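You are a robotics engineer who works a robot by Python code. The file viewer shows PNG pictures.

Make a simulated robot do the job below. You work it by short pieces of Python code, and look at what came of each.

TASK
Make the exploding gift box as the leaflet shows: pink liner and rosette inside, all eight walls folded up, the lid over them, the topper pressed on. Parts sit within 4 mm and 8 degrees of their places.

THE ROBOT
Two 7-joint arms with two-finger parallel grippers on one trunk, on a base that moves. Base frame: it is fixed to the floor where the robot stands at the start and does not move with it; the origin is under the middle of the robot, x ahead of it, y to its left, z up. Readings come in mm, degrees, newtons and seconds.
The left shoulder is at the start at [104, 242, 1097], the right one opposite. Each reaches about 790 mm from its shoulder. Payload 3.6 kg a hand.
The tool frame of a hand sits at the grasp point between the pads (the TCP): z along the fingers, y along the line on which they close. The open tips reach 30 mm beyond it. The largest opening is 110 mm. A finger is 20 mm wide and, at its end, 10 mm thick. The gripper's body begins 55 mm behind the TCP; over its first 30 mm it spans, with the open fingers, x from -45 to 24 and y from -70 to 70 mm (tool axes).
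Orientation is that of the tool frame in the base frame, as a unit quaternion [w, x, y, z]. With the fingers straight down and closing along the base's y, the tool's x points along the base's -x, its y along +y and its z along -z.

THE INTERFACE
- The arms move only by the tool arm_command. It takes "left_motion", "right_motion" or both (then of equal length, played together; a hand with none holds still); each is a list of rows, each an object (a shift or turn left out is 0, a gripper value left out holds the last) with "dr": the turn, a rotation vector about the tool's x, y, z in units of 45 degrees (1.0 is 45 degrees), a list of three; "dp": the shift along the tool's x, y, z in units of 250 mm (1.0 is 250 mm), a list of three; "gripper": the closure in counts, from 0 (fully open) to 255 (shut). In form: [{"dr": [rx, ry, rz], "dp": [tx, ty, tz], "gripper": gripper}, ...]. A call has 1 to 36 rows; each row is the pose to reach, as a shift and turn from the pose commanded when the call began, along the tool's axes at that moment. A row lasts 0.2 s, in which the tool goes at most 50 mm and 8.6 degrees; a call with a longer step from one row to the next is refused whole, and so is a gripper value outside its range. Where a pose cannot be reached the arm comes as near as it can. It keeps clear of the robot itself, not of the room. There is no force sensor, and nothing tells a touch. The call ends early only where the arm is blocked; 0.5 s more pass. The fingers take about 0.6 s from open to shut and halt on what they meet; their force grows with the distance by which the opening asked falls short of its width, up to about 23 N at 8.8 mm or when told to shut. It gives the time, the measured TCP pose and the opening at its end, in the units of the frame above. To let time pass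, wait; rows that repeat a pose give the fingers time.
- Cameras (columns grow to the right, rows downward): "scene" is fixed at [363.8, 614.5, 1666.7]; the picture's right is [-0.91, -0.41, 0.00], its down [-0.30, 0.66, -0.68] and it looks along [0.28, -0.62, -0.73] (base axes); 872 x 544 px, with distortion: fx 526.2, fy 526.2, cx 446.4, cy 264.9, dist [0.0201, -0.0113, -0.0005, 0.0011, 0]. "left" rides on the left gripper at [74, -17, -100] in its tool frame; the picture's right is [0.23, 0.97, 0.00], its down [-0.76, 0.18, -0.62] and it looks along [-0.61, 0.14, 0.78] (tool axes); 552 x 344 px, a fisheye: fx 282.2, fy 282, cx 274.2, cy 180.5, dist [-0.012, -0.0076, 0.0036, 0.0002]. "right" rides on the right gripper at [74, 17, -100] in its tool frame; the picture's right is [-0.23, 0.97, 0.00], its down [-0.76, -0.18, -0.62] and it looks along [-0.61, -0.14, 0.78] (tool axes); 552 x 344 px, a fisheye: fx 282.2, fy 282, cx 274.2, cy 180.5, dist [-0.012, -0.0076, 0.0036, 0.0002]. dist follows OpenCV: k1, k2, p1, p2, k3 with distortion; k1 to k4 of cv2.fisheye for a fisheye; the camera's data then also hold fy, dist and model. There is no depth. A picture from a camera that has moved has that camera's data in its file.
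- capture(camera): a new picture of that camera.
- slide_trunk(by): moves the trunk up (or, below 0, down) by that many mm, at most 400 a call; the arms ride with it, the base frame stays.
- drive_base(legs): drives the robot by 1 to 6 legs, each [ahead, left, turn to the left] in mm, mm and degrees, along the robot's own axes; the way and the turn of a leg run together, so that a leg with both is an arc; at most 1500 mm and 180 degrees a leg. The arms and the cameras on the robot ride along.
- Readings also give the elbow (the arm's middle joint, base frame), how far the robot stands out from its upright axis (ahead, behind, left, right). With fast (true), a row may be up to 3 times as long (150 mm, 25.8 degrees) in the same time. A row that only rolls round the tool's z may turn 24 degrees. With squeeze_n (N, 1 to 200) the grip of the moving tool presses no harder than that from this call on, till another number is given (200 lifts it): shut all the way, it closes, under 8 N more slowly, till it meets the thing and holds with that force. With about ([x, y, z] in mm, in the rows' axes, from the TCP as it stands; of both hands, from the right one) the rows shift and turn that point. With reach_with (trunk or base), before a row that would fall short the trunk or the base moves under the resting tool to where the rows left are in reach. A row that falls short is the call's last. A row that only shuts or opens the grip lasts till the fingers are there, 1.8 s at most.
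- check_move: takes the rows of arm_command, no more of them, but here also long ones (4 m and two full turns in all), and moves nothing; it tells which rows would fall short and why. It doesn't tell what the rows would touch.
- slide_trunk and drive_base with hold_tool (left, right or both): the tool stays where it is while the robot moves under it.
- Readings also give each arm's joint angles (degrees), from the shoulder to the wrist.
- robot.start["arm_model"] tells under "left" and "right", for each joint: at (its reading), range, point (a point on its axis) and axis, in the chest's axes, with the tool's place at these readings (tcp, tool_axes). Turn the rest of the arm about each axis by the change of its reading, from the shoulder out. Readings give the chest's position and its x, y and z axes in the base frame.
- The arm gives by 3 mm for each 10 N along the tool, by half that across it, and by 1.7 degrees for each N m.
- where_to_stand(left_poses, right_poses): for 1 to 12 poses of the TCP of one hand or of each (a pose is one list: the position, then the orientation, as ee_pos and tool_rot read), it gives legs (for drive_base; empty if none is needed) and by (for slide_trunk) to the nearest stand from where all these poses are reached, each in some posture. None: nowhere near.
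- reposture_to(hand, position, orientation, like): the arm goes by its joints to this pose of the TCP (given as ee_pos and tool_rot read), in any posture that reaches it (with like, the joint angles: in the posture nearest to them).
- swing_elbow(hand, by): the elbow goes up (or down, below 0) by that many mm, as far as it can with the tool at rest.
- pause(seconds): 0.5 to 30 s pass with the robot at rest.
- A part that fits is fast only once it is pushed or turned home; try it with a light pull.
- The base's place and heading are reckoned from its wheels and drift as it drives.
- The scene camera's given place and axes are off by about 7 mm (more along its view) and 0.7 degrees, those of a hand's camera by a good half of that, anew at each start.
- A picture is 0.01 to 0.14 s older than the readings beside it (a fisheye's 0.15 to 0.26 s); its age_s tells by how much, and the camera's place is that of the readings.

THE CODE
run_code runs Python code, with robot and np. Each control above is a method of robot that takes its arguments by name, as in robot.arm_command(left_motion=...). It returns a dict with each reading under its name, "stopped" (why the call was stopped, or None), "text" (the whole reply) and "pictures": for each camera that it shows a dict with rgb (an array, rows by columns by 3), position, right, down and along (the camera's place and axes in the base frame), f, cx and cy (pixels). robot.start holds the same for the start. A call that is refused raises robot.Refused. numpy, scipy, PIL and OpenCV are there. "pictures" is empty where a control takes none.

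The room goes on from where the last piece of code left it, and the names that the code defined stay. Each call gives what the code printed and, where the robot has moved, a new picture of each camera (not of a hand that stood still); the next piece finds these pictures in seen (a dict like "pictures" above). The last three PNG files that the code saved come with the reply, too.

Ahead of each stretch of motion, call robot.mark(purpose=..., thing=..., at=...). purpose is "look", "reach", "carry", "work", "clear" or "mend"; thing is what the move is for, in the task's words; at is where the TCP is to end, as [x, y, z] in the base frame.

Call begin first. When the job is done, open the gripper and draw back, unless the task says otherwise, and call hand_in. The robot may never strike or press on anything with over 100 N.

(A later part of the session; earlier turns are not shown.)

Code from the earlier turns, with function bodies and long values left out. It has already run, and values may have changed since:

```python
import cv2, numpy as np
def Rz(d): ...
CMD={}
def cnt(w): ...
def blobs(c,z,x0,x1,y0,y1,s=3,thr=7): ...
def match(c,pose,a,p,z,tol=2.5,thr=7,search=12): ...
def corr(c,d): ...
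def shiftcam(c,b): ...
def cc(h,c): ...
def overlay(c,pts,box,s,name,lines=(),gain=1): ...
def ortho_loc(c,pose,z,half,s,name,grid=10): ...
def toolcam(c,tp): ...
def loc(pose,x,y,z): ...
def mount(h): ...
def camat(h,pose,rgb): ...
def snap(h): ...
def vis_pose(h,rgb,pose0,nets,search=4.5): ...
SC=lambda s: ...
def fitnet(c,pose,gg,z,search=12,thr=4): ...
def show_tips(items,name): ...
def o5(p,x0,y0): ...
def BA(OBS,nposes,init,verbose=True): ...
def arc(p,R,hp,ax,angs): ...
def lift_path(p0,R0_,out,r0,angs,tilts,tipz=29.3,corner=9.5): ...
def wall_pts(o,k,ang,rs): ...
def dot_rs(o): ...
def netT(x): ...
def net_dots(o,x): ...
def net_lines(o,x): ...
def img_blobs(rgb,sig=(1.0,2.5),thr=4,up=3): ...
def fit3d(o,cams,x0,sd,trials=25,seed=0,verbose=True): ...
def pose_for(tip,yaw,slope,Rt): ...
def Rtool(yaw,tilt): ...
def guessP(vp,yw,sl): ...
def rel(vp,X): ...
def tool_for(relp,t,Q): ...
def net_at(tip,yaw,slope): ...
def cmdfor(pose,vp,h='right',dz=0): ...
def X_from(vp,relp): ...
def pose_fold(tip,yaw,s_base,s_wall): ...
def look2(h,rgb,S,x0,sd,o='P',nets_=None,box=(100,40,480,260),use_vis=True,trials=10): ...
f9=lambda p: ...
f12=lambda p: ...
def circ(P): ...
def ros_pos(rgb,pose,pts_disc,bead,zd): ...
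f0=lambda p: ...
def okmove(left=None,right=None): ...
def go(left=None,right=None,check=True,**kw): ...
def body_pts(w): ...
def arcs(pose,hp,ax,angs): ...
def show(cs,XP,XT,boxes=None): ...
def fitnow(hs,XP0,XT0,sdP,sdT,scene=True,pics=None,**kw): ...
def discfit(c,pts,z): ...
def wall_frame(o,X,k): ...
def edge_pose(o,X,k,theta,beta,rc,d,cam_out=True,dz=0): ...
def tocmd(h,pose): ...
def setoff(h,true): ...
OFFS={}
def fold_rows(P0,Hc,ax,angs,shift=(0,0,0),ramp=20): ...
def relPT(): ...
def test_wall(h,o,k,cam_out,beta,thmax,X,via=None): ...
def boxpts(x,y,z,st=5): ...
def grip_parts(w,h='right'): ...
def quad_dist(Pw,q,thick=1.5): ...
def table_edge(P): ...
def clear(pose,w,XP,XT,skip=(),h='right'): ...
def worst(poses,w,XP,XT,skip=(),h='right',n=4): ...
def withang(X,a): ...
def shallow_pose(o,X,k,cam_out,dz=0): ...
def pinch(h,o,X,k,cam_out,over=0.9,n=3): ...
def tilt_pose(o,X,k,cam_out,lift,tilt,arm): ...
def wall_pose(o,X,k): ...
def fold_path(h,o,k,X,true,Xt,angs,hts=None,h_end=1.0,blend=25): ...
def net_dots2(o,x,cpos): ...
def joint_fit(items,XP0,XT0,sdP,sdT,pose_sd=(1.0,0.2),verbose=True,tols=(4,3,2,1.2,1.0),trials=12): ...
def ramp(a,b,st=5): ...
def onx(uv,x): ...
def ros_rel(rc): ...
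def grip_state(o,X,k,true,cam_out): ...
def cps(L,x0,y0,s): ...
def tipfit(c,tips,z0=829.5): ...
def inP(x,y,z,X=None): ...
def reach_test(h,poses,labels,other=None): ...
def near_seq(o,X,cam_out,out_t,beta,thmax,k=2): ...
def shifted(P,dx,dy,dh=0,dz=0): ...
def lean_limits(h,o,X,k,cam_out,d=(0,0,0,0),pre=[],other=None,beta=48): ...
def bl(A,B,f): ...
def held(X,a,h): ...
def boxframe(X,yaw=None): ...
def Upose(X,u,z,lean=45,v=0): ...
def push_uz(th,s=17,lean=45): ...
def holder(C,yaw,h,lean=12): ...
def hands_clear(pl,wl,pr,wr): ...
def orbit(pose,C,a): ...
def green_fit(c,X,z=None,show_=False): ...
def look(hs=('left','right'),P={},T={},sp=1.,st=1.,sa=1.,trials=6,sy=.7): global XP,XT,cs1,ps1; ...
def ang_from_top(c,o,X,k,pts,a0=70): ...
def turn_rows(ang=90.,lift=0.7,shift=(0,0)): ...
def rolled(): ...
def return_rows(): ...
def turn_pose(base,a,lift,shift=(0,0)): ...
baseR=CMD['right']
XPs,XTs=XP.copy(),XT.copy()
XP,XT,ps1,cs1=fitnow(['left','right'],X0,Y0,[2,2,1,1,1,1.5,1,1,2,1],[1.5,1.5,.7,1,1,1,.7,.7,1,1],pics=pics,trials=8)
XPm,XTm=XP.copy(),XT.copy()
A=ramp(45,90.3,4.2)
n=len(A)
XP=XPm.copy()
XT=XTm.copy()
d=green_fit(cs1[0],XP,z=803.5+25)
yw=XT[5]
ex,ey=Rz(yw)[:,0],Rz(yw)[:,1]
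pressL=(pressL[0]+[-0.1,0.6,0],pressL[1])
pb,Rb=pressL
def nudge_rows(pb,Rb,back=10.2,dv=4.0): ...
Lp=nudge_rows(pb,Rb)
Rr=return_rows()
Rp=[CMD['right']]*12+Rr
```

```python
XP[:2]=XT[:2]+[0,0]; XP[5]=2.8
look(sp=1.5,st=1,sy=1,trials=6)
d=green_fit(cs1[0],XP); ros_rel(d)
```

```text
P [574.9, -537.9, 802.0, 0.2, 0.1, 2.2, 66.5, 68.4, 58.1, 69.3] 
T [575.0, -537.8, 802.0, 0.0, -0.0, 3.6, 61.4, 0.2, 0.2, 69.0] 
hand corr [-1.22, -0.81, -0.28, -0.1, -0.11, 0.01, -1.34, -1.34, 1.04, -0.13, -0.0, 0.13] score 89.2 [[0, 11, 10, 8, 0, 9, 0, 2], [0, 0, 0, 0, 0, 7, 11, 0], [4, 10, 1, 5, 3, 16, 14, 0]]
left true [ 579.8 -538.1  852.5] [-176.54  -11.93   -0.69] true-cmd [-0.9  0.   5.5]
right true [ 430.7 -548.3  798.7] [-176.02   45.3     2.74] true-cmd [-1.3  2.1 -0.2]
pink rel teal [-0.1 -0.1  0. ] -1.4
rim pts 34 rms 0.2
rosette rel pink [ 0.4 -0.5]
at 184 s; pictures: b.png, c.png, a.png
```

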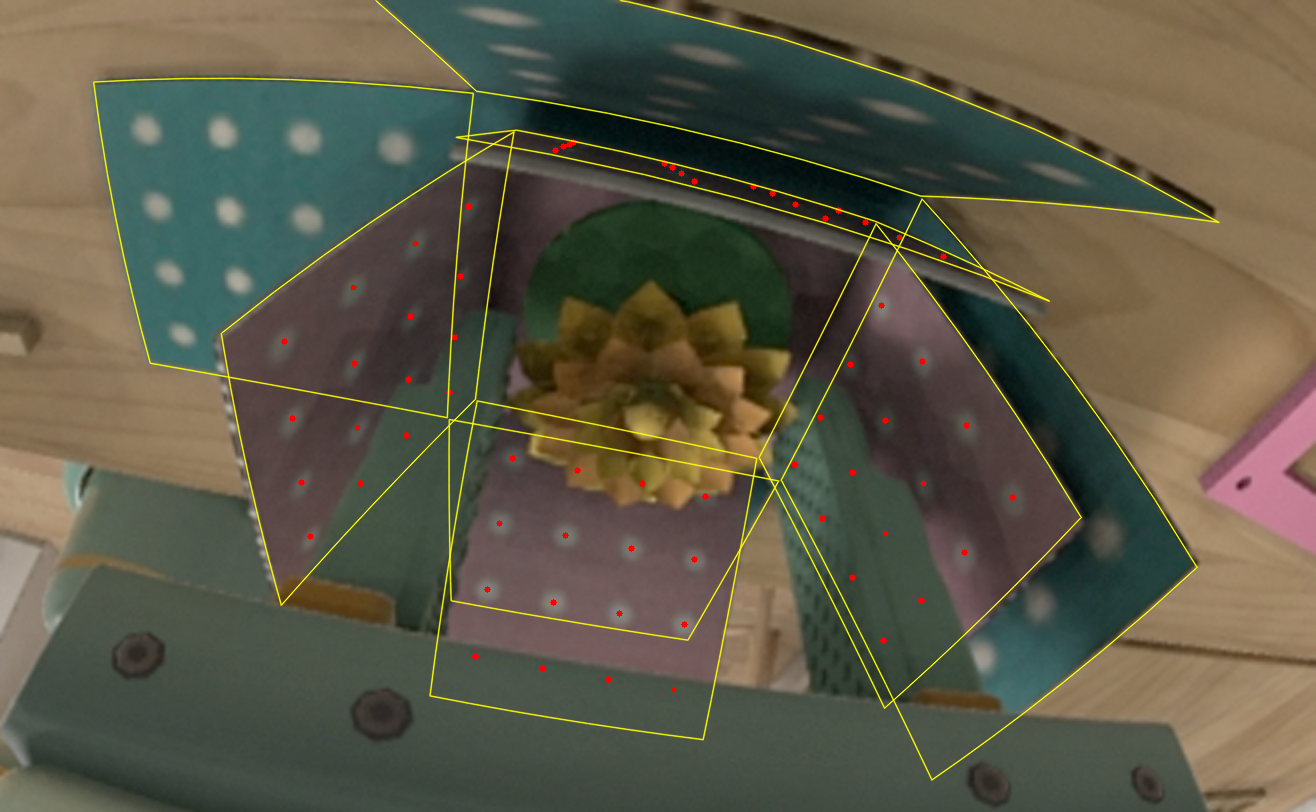

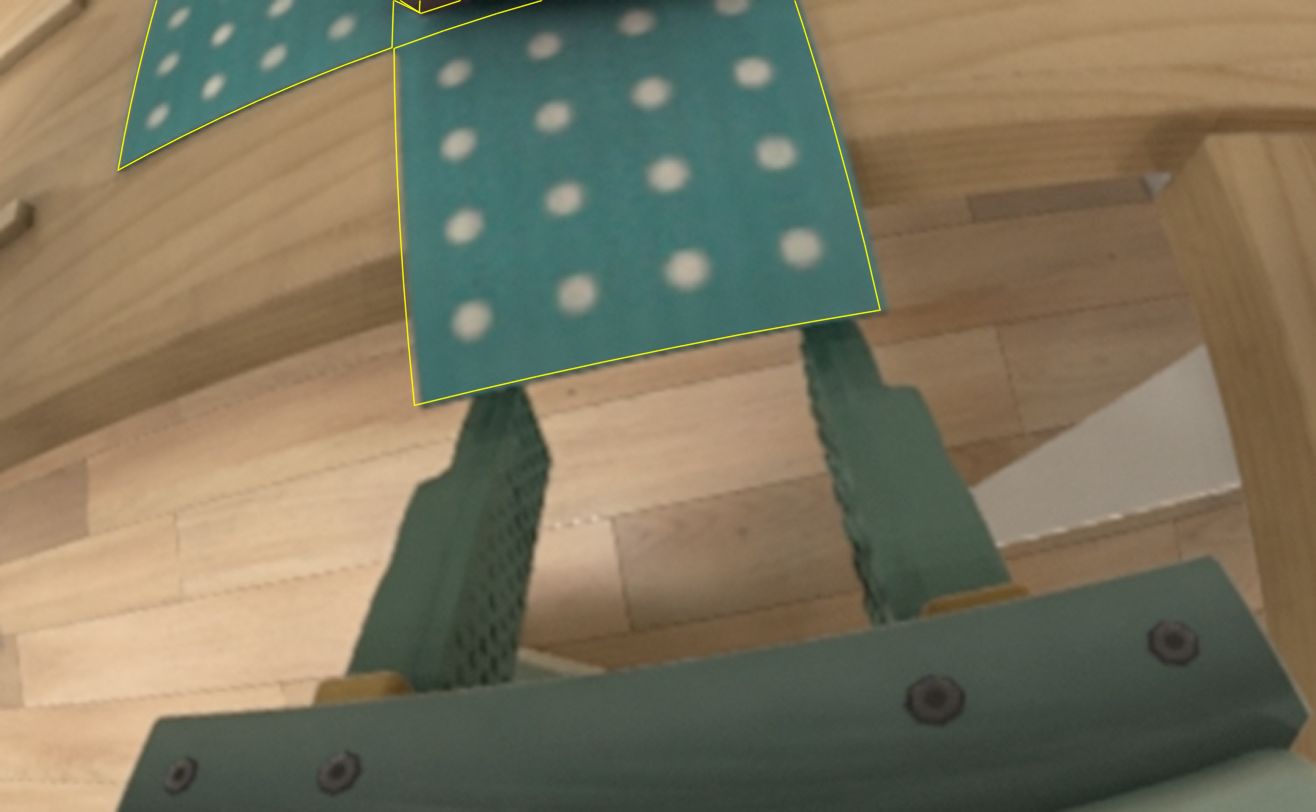

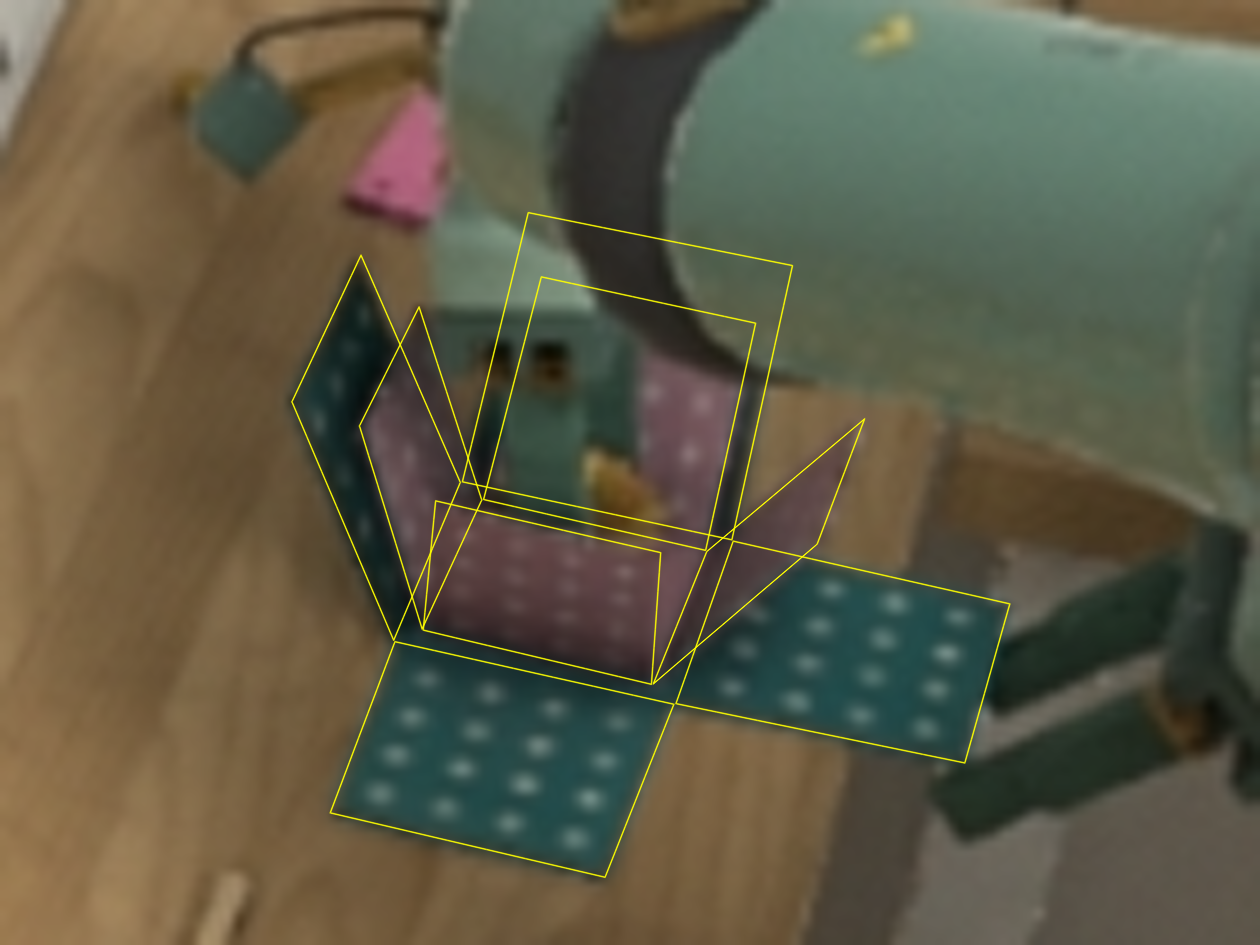

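```python
OFFS['right']=np.array([0.5,2.6,-1.0]); XT[:2]=[575.2,-538.1]
angs=ramp(-2,107,7)+[107]+ramp(107,80,8)
PU=[Upose(XT,*push_uz(t)) for t in angs]; n=len(PU)
robot.mark(purpose='work',thing='third teal wall',at=[float(x) for x in PU[-1][0]])
r=go(right=[tocmd('right',p) for p in PU+PU[-1:]*2],gr=[None]*(n-1)+[cnt(92)]*3); print(n)
```

```text
right t 190.1 pos [ 495.1 -544.8  876.4] err [ 1.2  1.  -3.7] rot err [ 0.1 -0.3 -0.1] w 92.1 q [67.8, 47.3, -113.9, 128.4, 17.1, -74.7, -67.8] elb [273.8, -803.8, 1124.5]
26
at 190 s; pictures: scene, right
```

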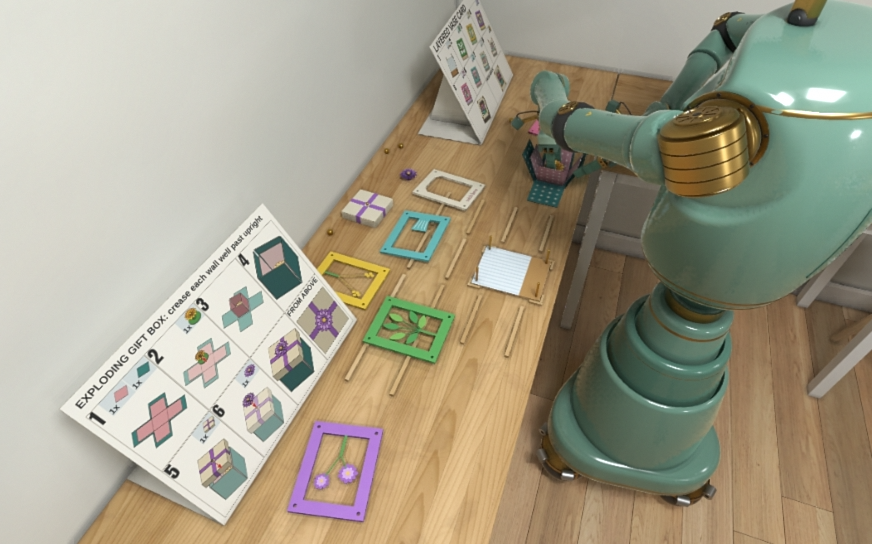

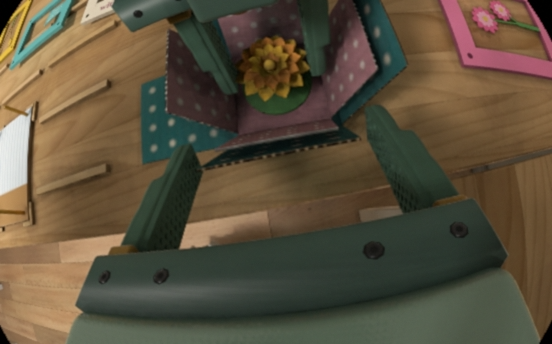

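```python
look(P={2:68},T={2:71},trials=4)
grip_state('T',XT,2,ps1[1],False); d=green_fit(cs1[0],XP); ros_rel(d)
```

```text
P [575.0, -538.2, 802.0, -0.0, 0.2, 2.5, 66.7, 68.4, 66.9, 68.7] 
T [574.9, -538.0, 802.0, 0.0, 0.0, 3.5, 61.5, 0.2, 66.6, 68.4] 
hand corr [-0.84, -0.95, -0.15, -0.11, 0.01, 0.1, -0.27, 0.42, 0.93, -0.09, -0.01, -0.02] score 97.7 [[0, 10, 9, 8, 0, 9, 0, 2], [6, 11, 0, 13, 0, 8, 0, 3], [4, 10, 1, 4, 2, 16, 1, 0]]
left true [ 580.2 -538.4  852.7] [-176.46  -12.05   -0.71] true-cmd [-0.5 -0.3  5.6]
right true [ 494.1 -543.6  878.3] [-176.17   45.31    2.67] true-cmd [ 0.2  2.2 -1.8]
pink rel teal [ 0.  -0.2 -0. ] -1.1
corner r,s,n [62.1  0.5 13.9] beta 112.0 hinge height 0.0
rim pts 34 rms 0.22
rosette rel pink [ 0.6 -0.7]
at 190 s; pictures: b.png, c.png, a.png
```

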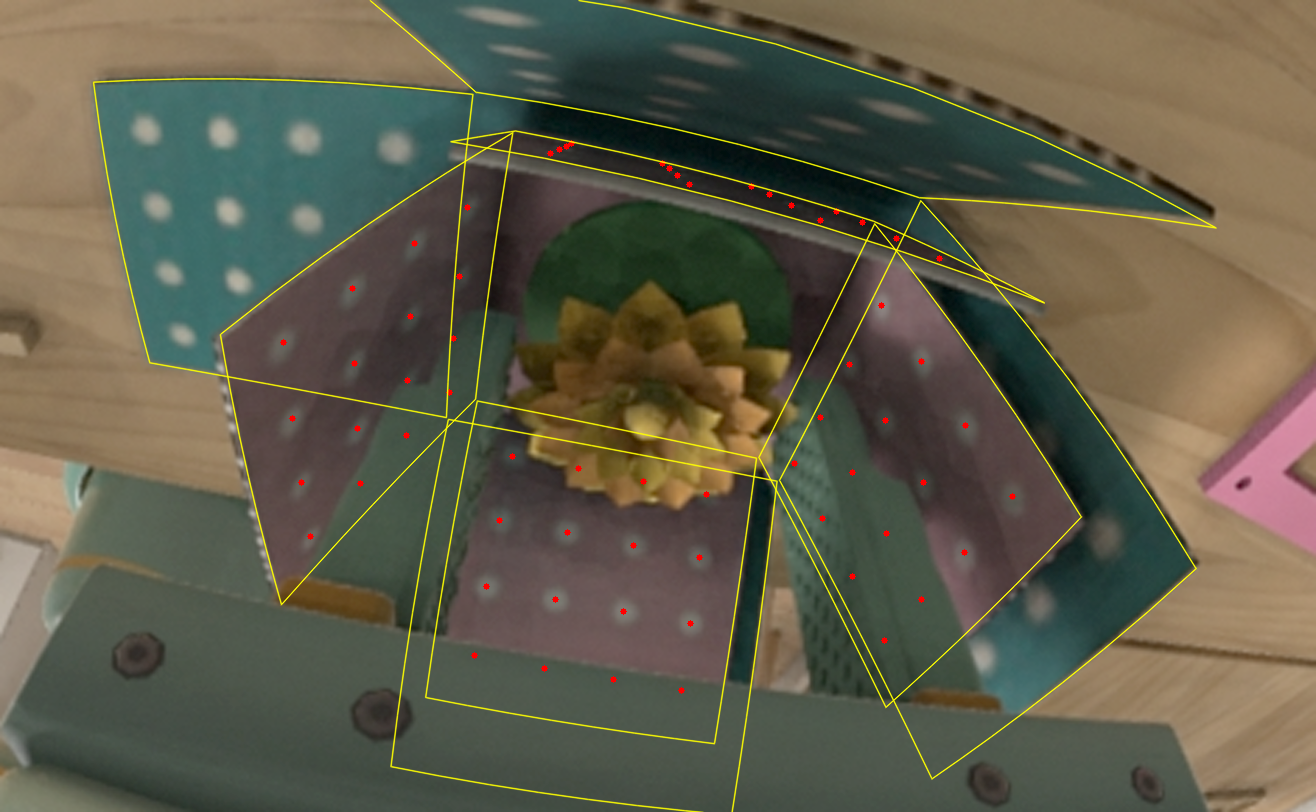

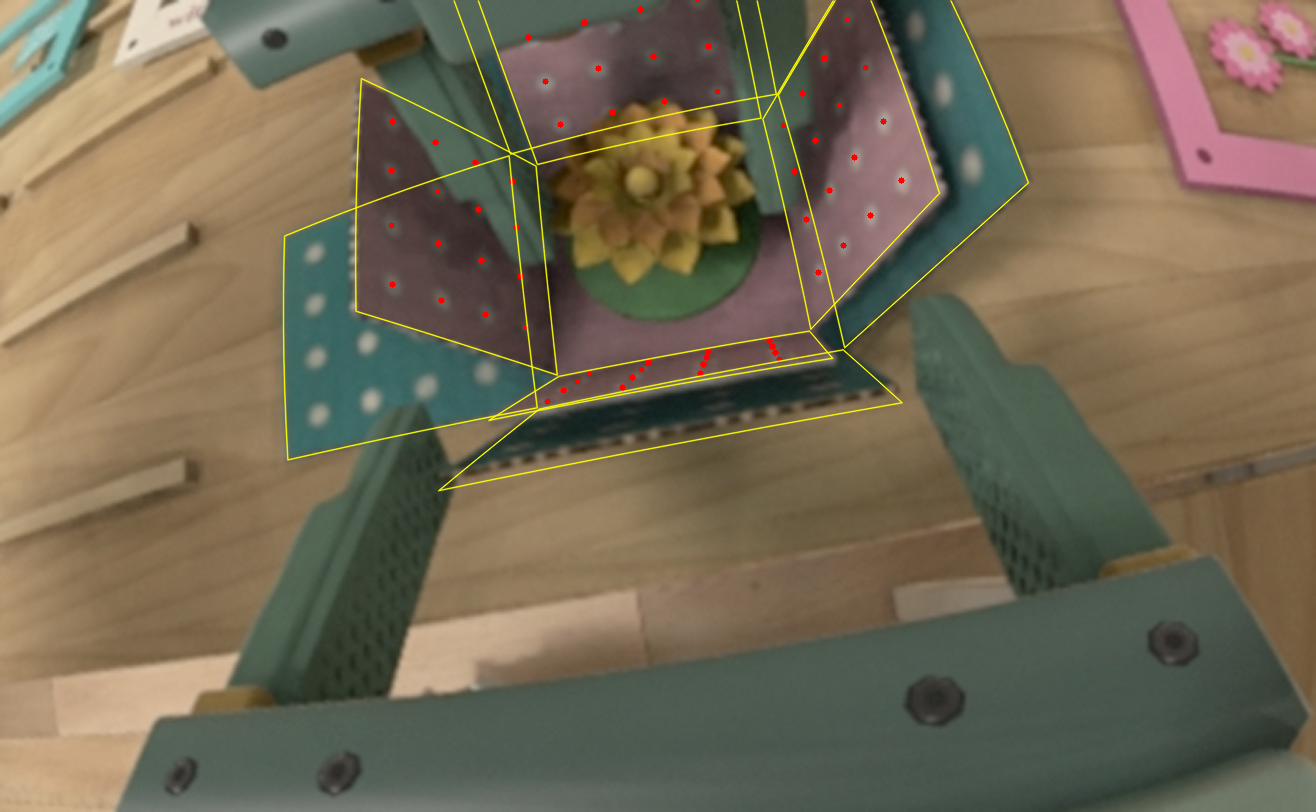

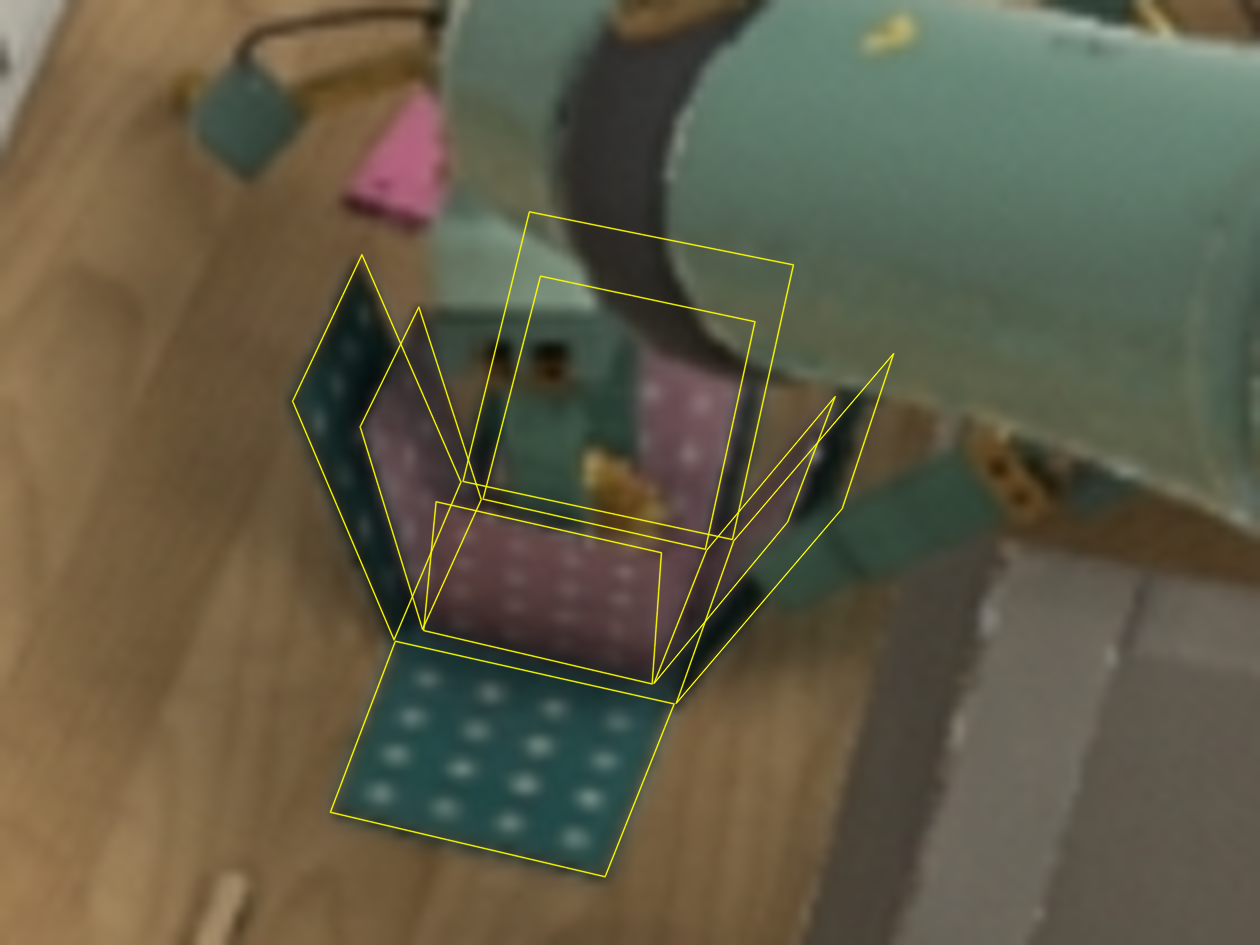

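```python
XT[8]=ang_from_top(cs1[1],'T',XT,2,cps([(470,471),(660,432),(880,391)],40,0,2.8))
OFFS['right']=np.array([0.6,2.2,-1.4])
def quarter_turn(shift=(0,0)):
    global pressL
    baseR=CMD['right']; pl,Rl=CMD['left']; pressL=CMD['left']
    Lp=[(pl+[0,0,z],Rl) for z in (1,4,11,21,28)]
    A=ramp(0,90.3,4.8); n=len(A)
    Rp=[baseR]*4+[turn_pose(baseR,a,min(1.8,0.6*(i+1),0.0+0.8*(n-1-i)),shift=np.array(shift)*(i+1)/n) for i,a in enumerate(A)]
    robot.mark(purpose='work',thing='gift box (quarter turn)',at=[float(x) for x in Rp[-1][0]])
    return go(left=Lp,right=Rp+Rp[-1:],gr=cnt(68),squeeze_n=8)
r=quarter_turn(shift=(-0.5,-1.5))
```

```text
T 2 [68.7] [ 0.3 -0.  -0.3]
left t 195.6 pos [ 580.7 -537.4  876.6] err [0.  0.7 1.5] rot err [-0.1 -0.1 -0.1] w 51.1 q [69.6, -15.6, -80.4, 40.3, -138.9, 101.6, 45.0] elb [515.9, -272.8, 1122.2]
right t 195.6 pos [ 580.7 -621.5  879.7] err [ 0.8  0.6 -0.4] rot err [ 0.3 -0.  -0.2] w 77.9 q [86.5, 32.7, -124.1, 62.6, -43.2, 71.5, -136.2] elb [359.4, -764.6, 1185.9]
at 196 s; pictures: scene, right, left
```

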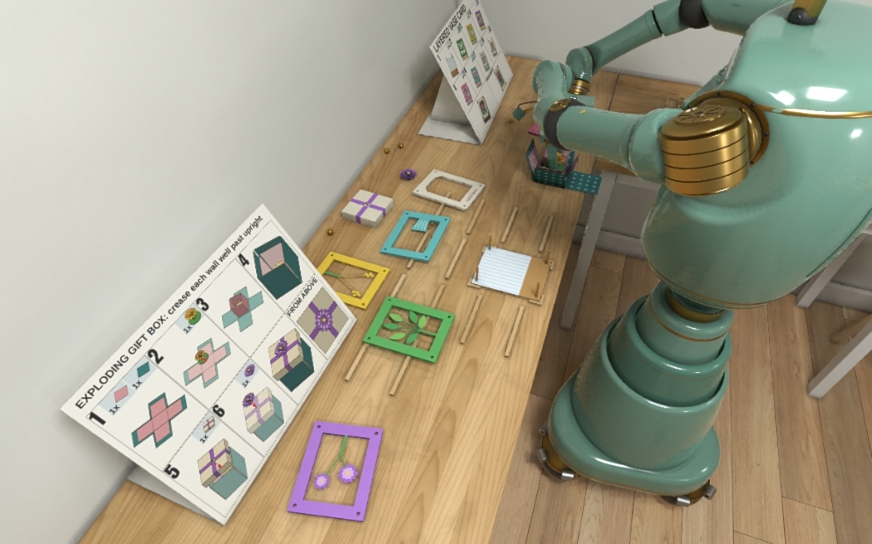

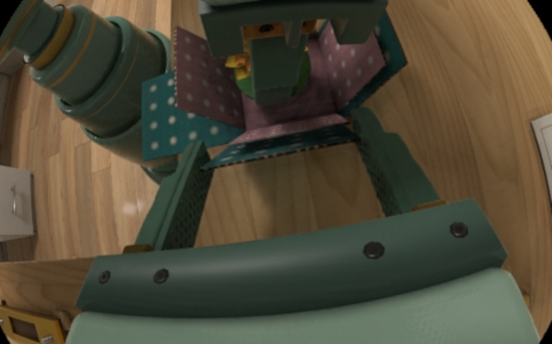

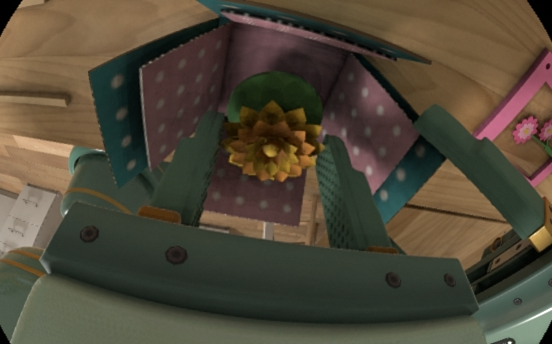

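```python
XT[:2]=[575,-538.5]; XP[:2]=XT[:2]+[4.5,0]; XP[5]=2; rolled()
look(T={3:69},sp=2.5,st=1.5,sy=1.5,trials=8)
grip_state('T',XT,3,ps1[1],False)
```

```text
P [580.7, -536.9, 802.4, -0.2, 0.3, 3.4, 69.2, 68.0, 67.4, 66.7] 
T [574.9, -536.8, 802.0, -0.0, 0.0, 4.1, 67.2, 61.1, 0.2, 66.6] 
hand corr [-0.81, -2.03, 1.49, 0.17, 0.16, 0.44, 0.04, -0.24, -0.29, 0.03, -0.33, -0.11] score 94.0 [[0, 16, 8, 13, 0, 4, 0, 2], [11, 0, 13, 0, 2, 0, 10, 0], [5, 0, 0, 1, 0, 12, 16, 0]]
left true [ 580.4 -538.2  878.1] [-176.01  -11.98   -0.41] true-cmd [-0.3 -0.1  3. ]
right true [ 580.  -620.9  880.4] [-86.14  -2.39  45.27] true-cmd [0.2 1.1 0.3]
pink rel teal [ 5.7 -0.5  0.4] -0.7
corner r,s,n [65.3 -0.6 11.7] beta 111.9 hinge height 0.0
at 196 s; pictures: b.png, c.png, a.png
```

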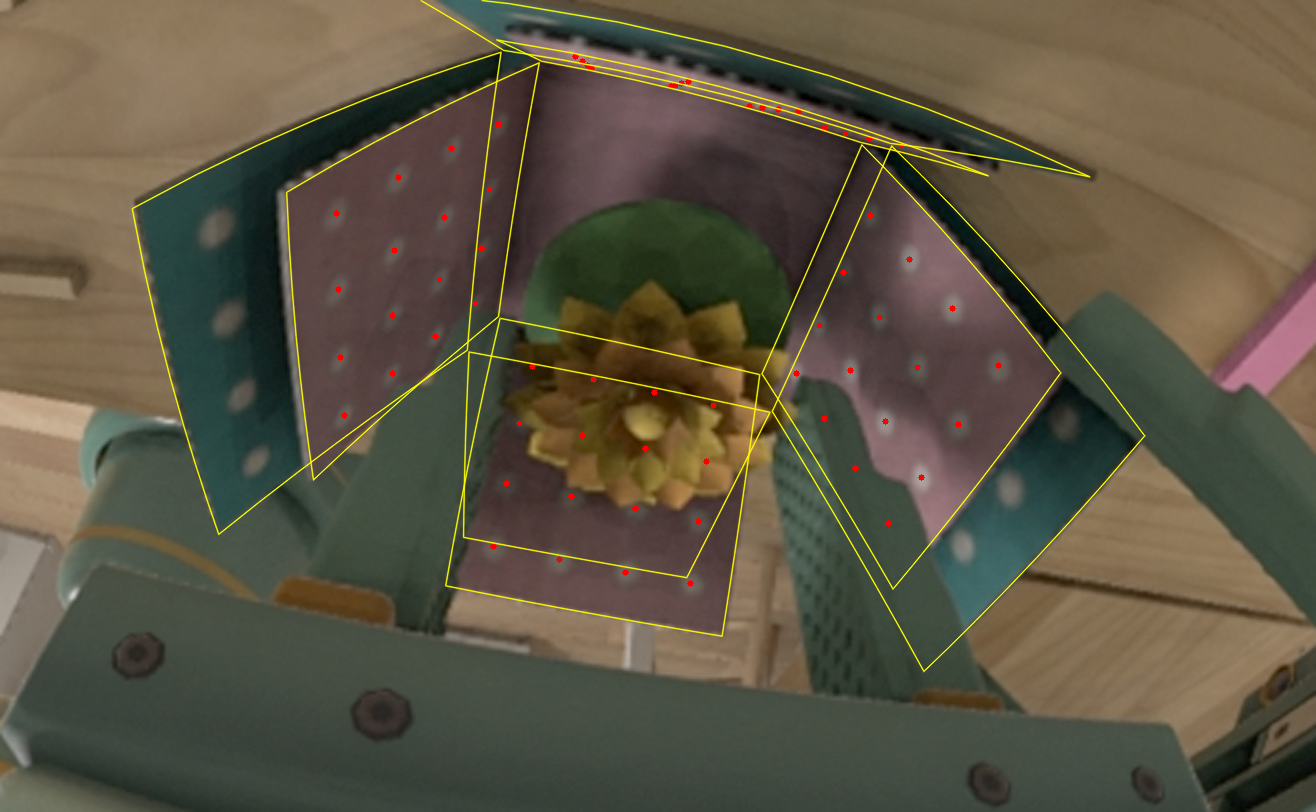

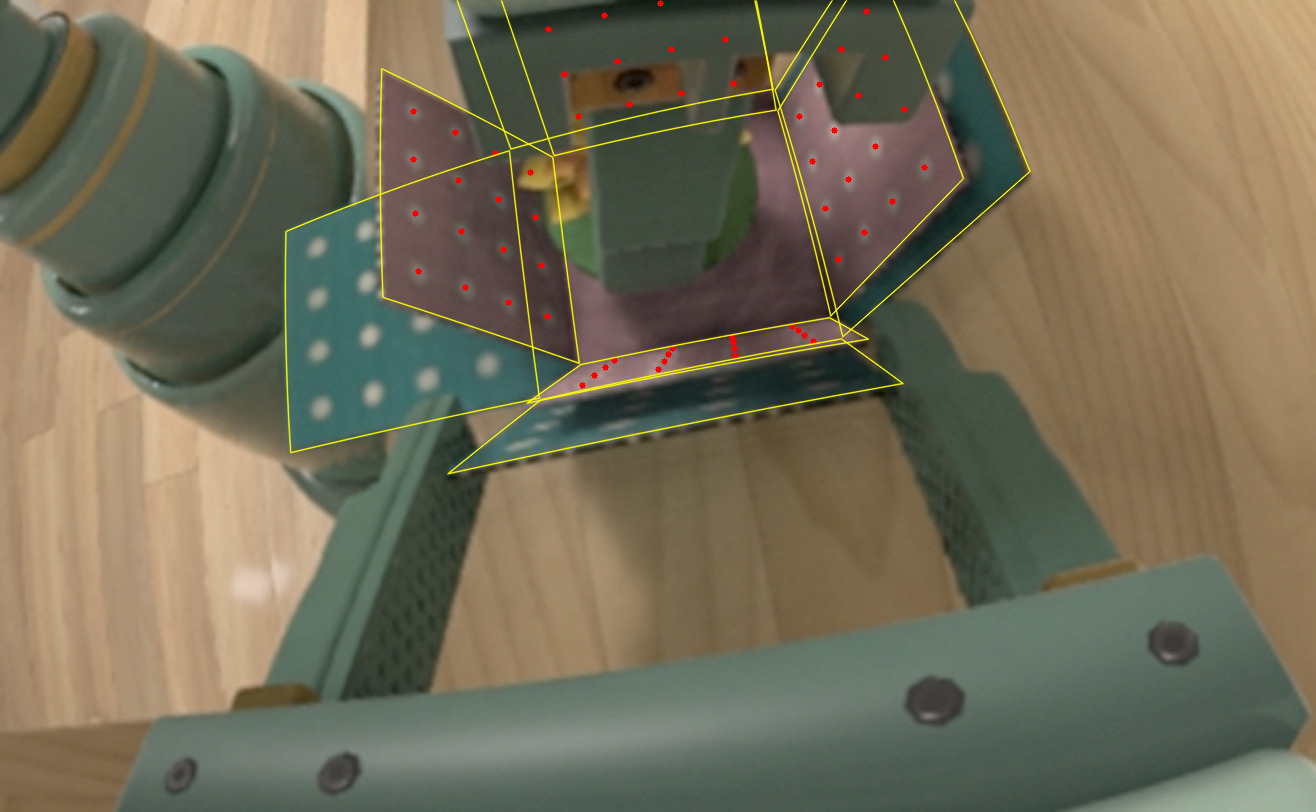

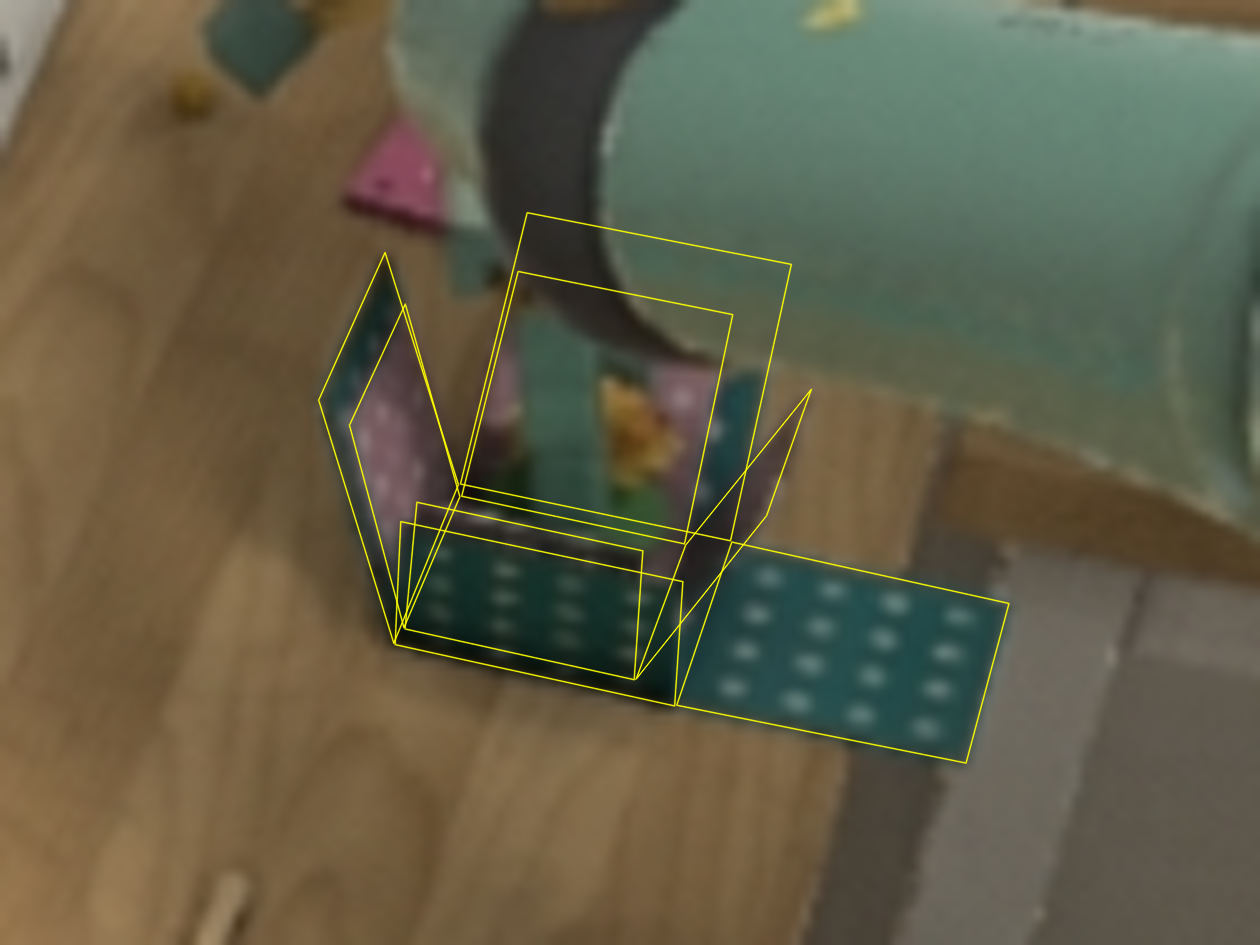

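```python
yw=XT[5]; ex,ey=Rz(yw)[:,0],Rz(yw)[:,1]
pressL=(pressL[0]+[-0.5,1.8,0],pressL[1]); pb,Rb=pressL
Lp=nudge_rows(pb,Rb,back=9.4,dv=1.8)
OFFS['right']=np.array([0.6,2.3,-1.0])
Rr=return_rows()
robot.mark(purpose='mend',thing='pink liner',at=[float(x) for x in pb])
r=go(left=Lp,squeeze_n=16)
robot.mark(purpose='reach',thing='fourth teal wall',at=[float(x) for x in Rr[-1][0]])
r=go(right=[CMD['right']]+Rr,gr=[cnt(92)]*5+[cnt(50)],squeeze_n=16)
```

```text
left t 198.5 pos [ 579.4 -536.7  851.4] err [-0.8 -0.4  4.3] rot err [-0.1 -0.1 -0.1] w 51.0 q [67.5, -17.9, -80.6, 34.0, -138.4, 97.7, 43.0] elb [504.8, -280.5, 1112.9]
right t 203.0 pos [ 432.4 -546.7  796.7] err [ 0.2  2.5 -2.3] rot err [ 0.  -0.2 -0.3] w 50.3 q [55.7, 47.2, -120.1, 120.8, -2.9, -72.2, -59.0] elb [240.8, -794.3, 1086.1]
at 203 s; pictures: scene, right, left
```

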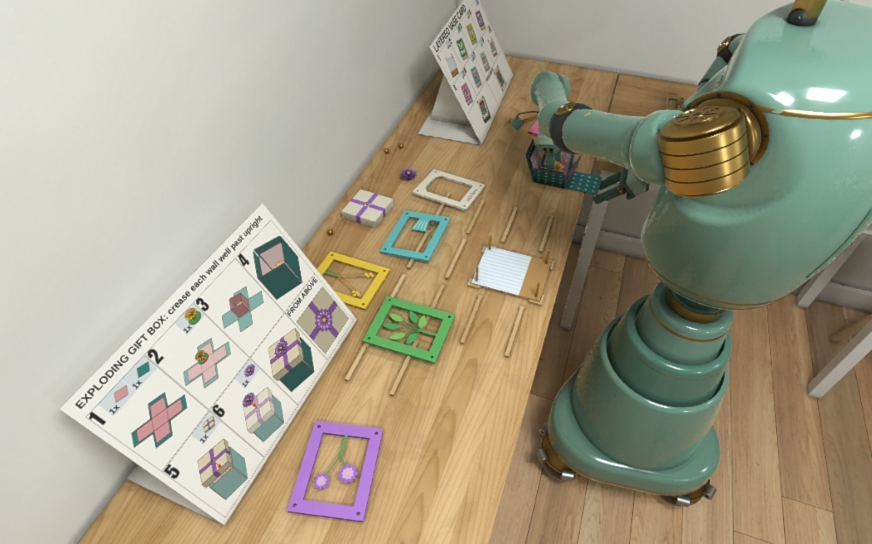

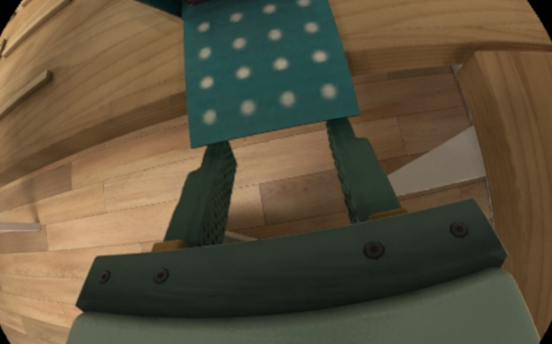

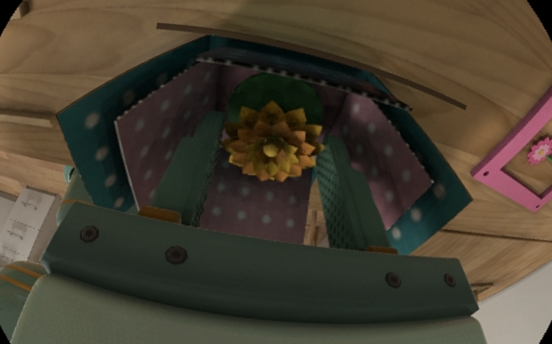

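```python
XP[:2]=XT[:2]+[0,0]
look(sp=1.5,st=1,sy=1,trials=6)
d=green_fit(cs1[0],XP); ros_rel(d)
```

```text
P [574.9, -535.8, 802.6, 0.2, 0.6, 3.6, 67.8, 67.8, 67.9, 66.9] 
T [574.6, -536.5, 802.0, 0.0, -0.0, 4.0, 67.2, 60.9, 0.2, 66.3] 
hand corr [0.66, 0.2, 1.43, -0.24, 0.72, -0.04, -0.46, 0.12, 1.22, -0.17, -0.01, 0.17] score 57.7 [[0, 9, 9, 8, 0, 3, 0, 3], [0, 0, 0, 0, 0, 0, 13, 0], [4, 0, 0, 3, 0, 12, 16, 0]]
left true [ 580.5 -535.6  852.8] [-176.62  -12.42   -0.57] true-cmd [0.3 0.7 5.8]
right true [ 431.2 -545.8  798.9] [-175.76   45.18    2.83] true-cmd [-1.   3.4 -0.1]
pink rel teal [0.4 0.7 0.6] -0.4
rim pts 32 rms 0.2
rosette rel pink [ 0.7 -0.1]
at 203 s; pictures: b.png, c.png, a.png
```

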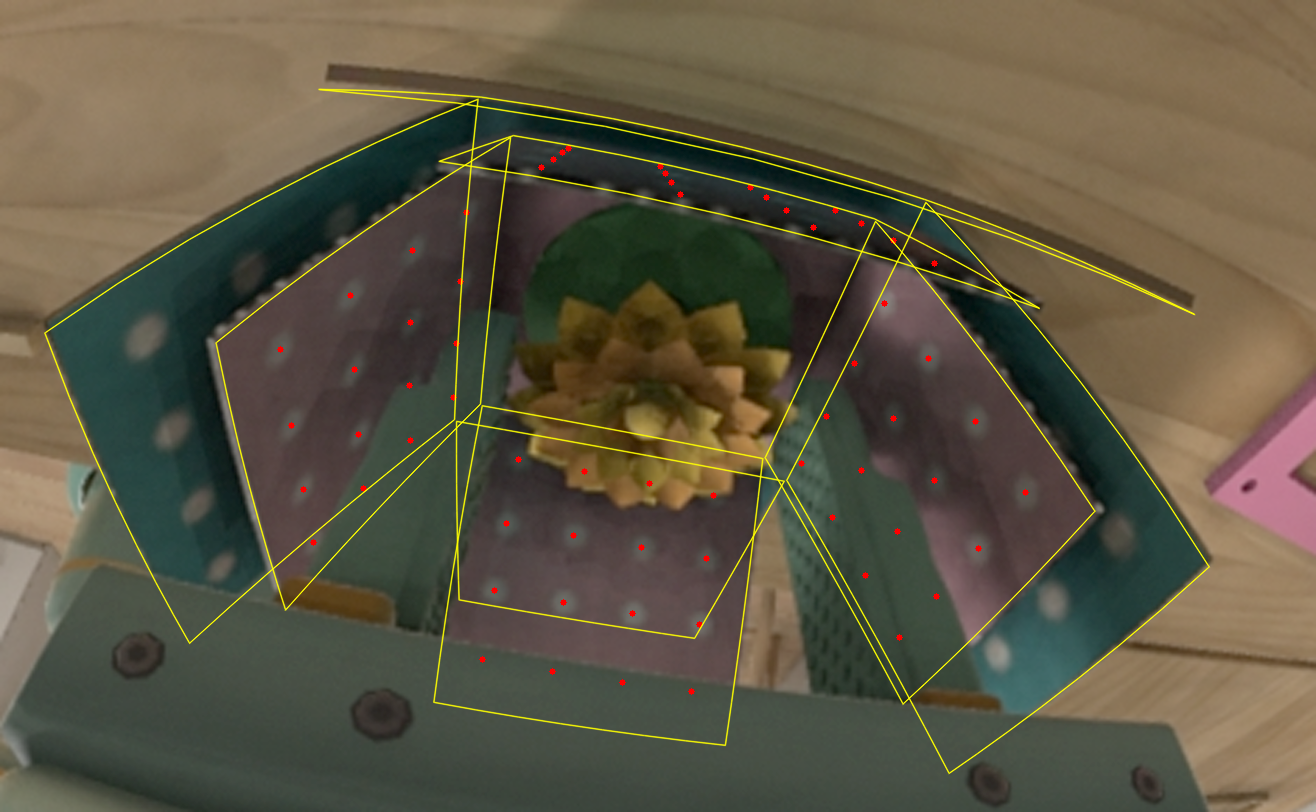

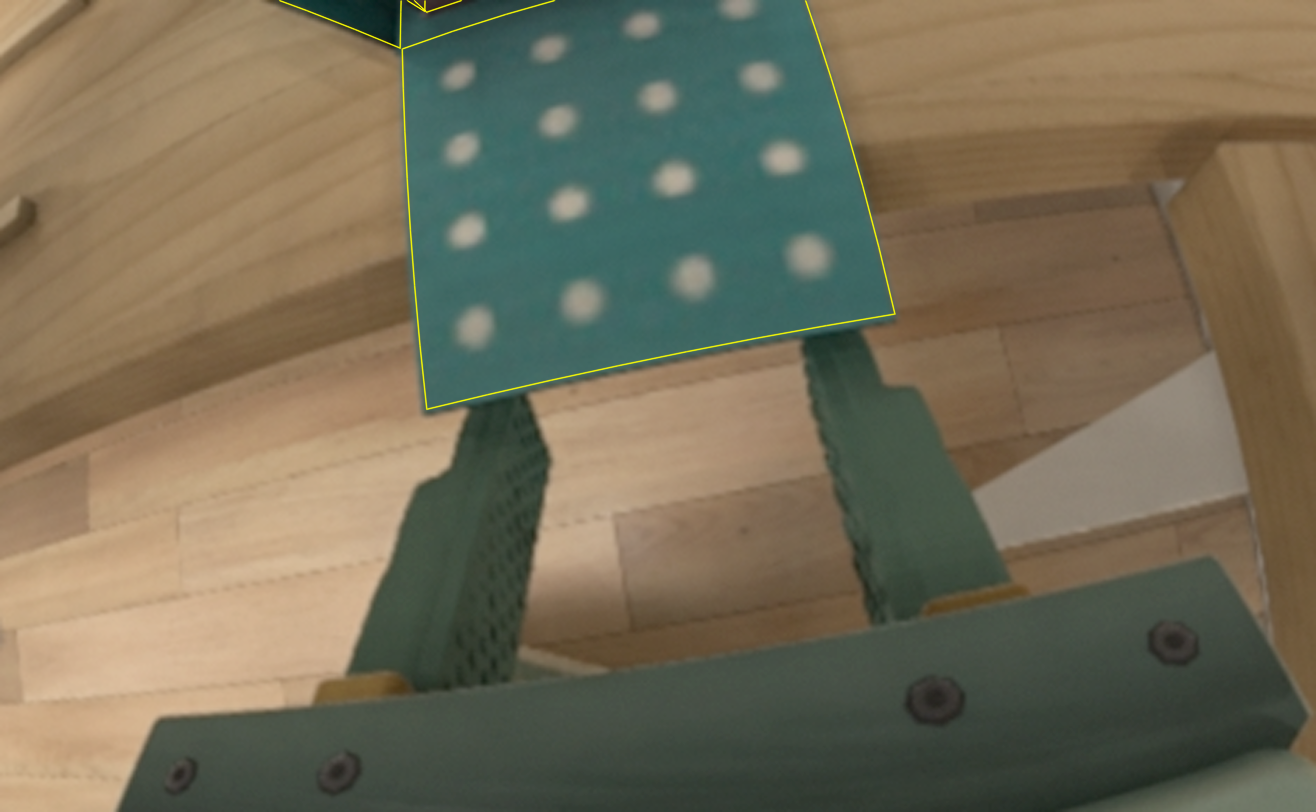

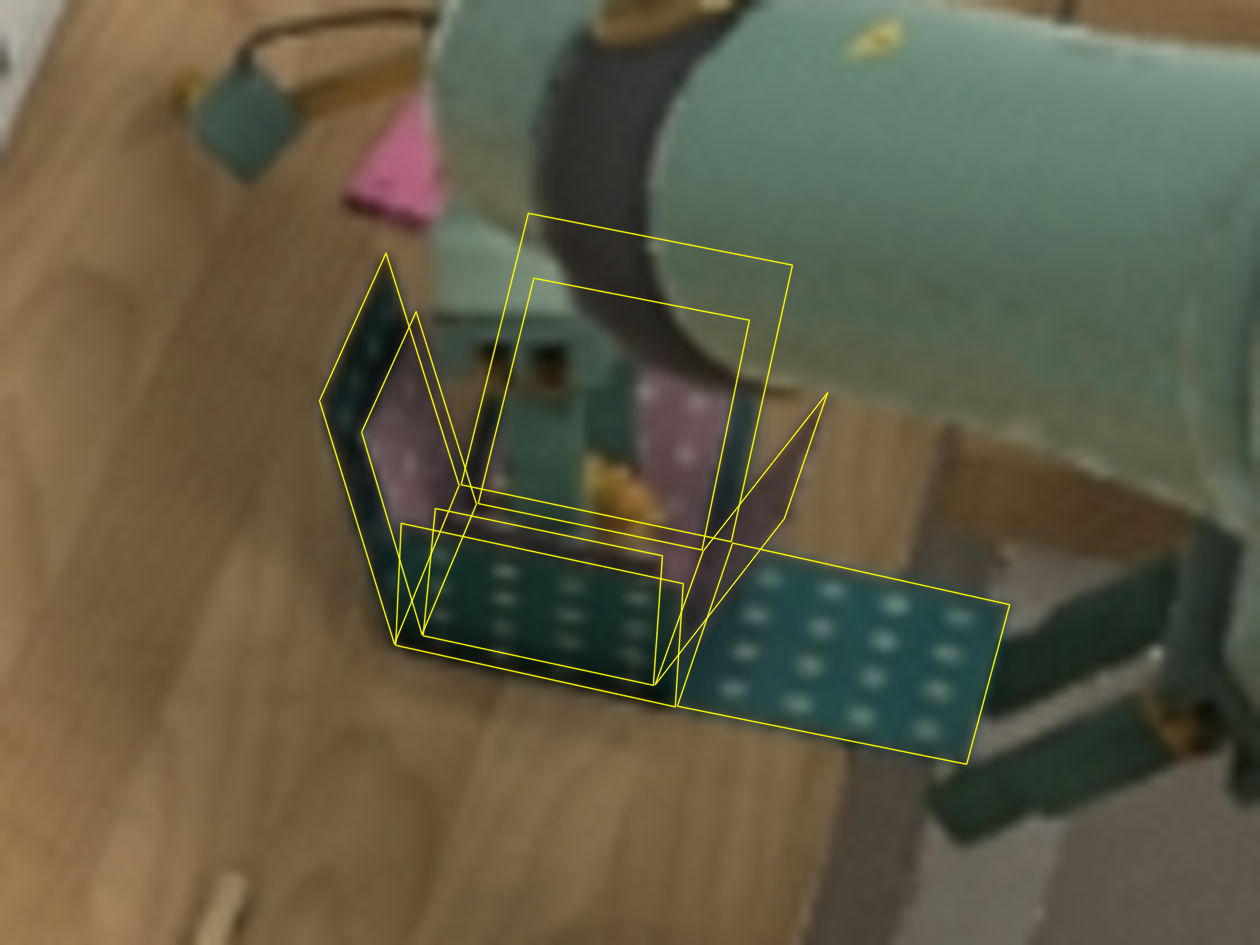

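```python
OFFS['right']=np.array([0.3,2.6,-1.0]); XT[:2]=[574.7,-536.6]
angs=ramp(-2,109,7)+[109]+ramp(109,81,8)
PU=[Upose(XT,*push_uz(t)) for t in angs]; n=len(PU)
print(hands_clear(ps1[0],51,Upose(XT,*push_uz(110)),50))
robot.mark(purpose='work',thing='fourth teal wall',at=[float(x) for x in PU[-1][0]])
r=go(right=[tocmd('right',p) for p in PU+PU[-1:]*2],gr=[None]*(n-1)+[cnt(92)]*3); print(n)
```

```text
[('Lfinger-Rfinger', 16.5), ('Lbody-Rfinger', 33.0), ('Lbody-Rcam', 36.3)]
right t 208.9 pos [ 496.4 -542.6  878.4] err [ 1.6  2.2 -1.9] rot err [-0.1 -0.2 -0.3] w 92.0 q [68.3, 47.2, -114.2, 128.5, 17.3, -74.5, -68.1] elb [271.6, -804.4, 1126.8]
27
at 209 s; pictures: scene, right
```

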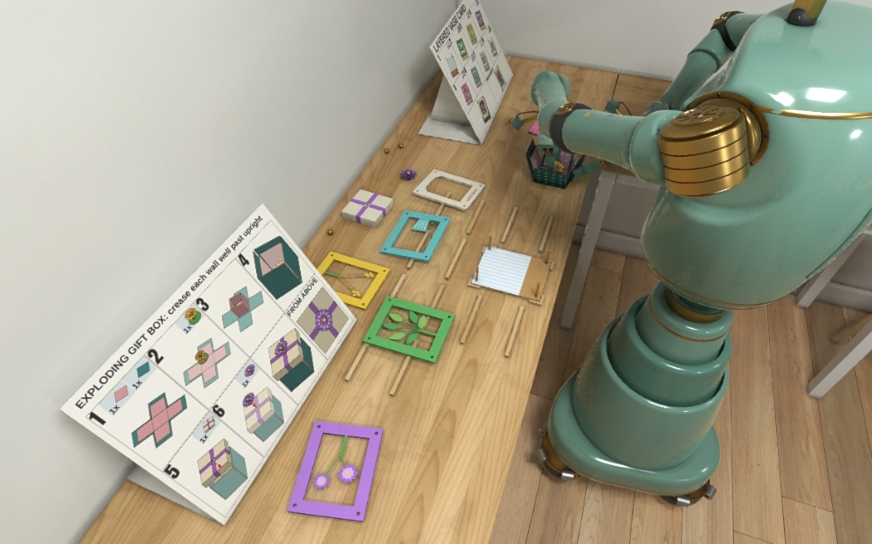

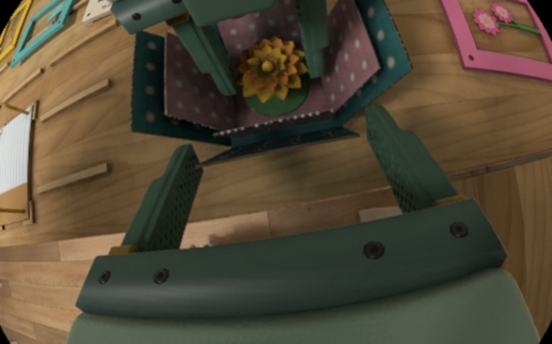

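```python
look(P={2:69},T={2:72},trials=4)
grip_state('T',XT,2,ps1[1],False); d=green_fit(cs1[0],XP); ros_rel(d)
```

```text
P [574.8, -535.6, 802.4, -0.2, 0.3, 3.8, 67.3, 67.8, 73.9, 66.8] 
T [574.3, -536.0, 802.0, 0.0, -0.0, 3.8, 67.2, 61.3, 64.4, 66.6] 
hand corr [0.4, 0.7, 1.49, -0.53, 0.82, 0.01, -1.04, 0.22, 0.08, -0.13, -0.09, -0.02] score 68.9 [[0, 9, 10, 8, 0, 3, 0, 2], [6, 11, 0, 13, 0, 4, 1, 3], [3, 0, 0, 3, 0, 12, 2, 0]]
left true [ 580.2 -535.2  852.8] [-176.59  -12.53   -0.75] true-cmd [0.  1.1 5.7]
right true [ 494.7 -541.6  879.5] [-176.     45.28    2.62] true-cmd [-0.1  3.2 -0.8]
pink rel teal [0.5 0.4 0.4] 0.0
corner r,s,n [62.1  0.2 17.8] beta 109.8 hinge height 0.0
rim pts 32 rms 0.2
rosette rel pink [ 0.5 -0.1]
at 209 s; pictures: b.png, c.png, a.png
```

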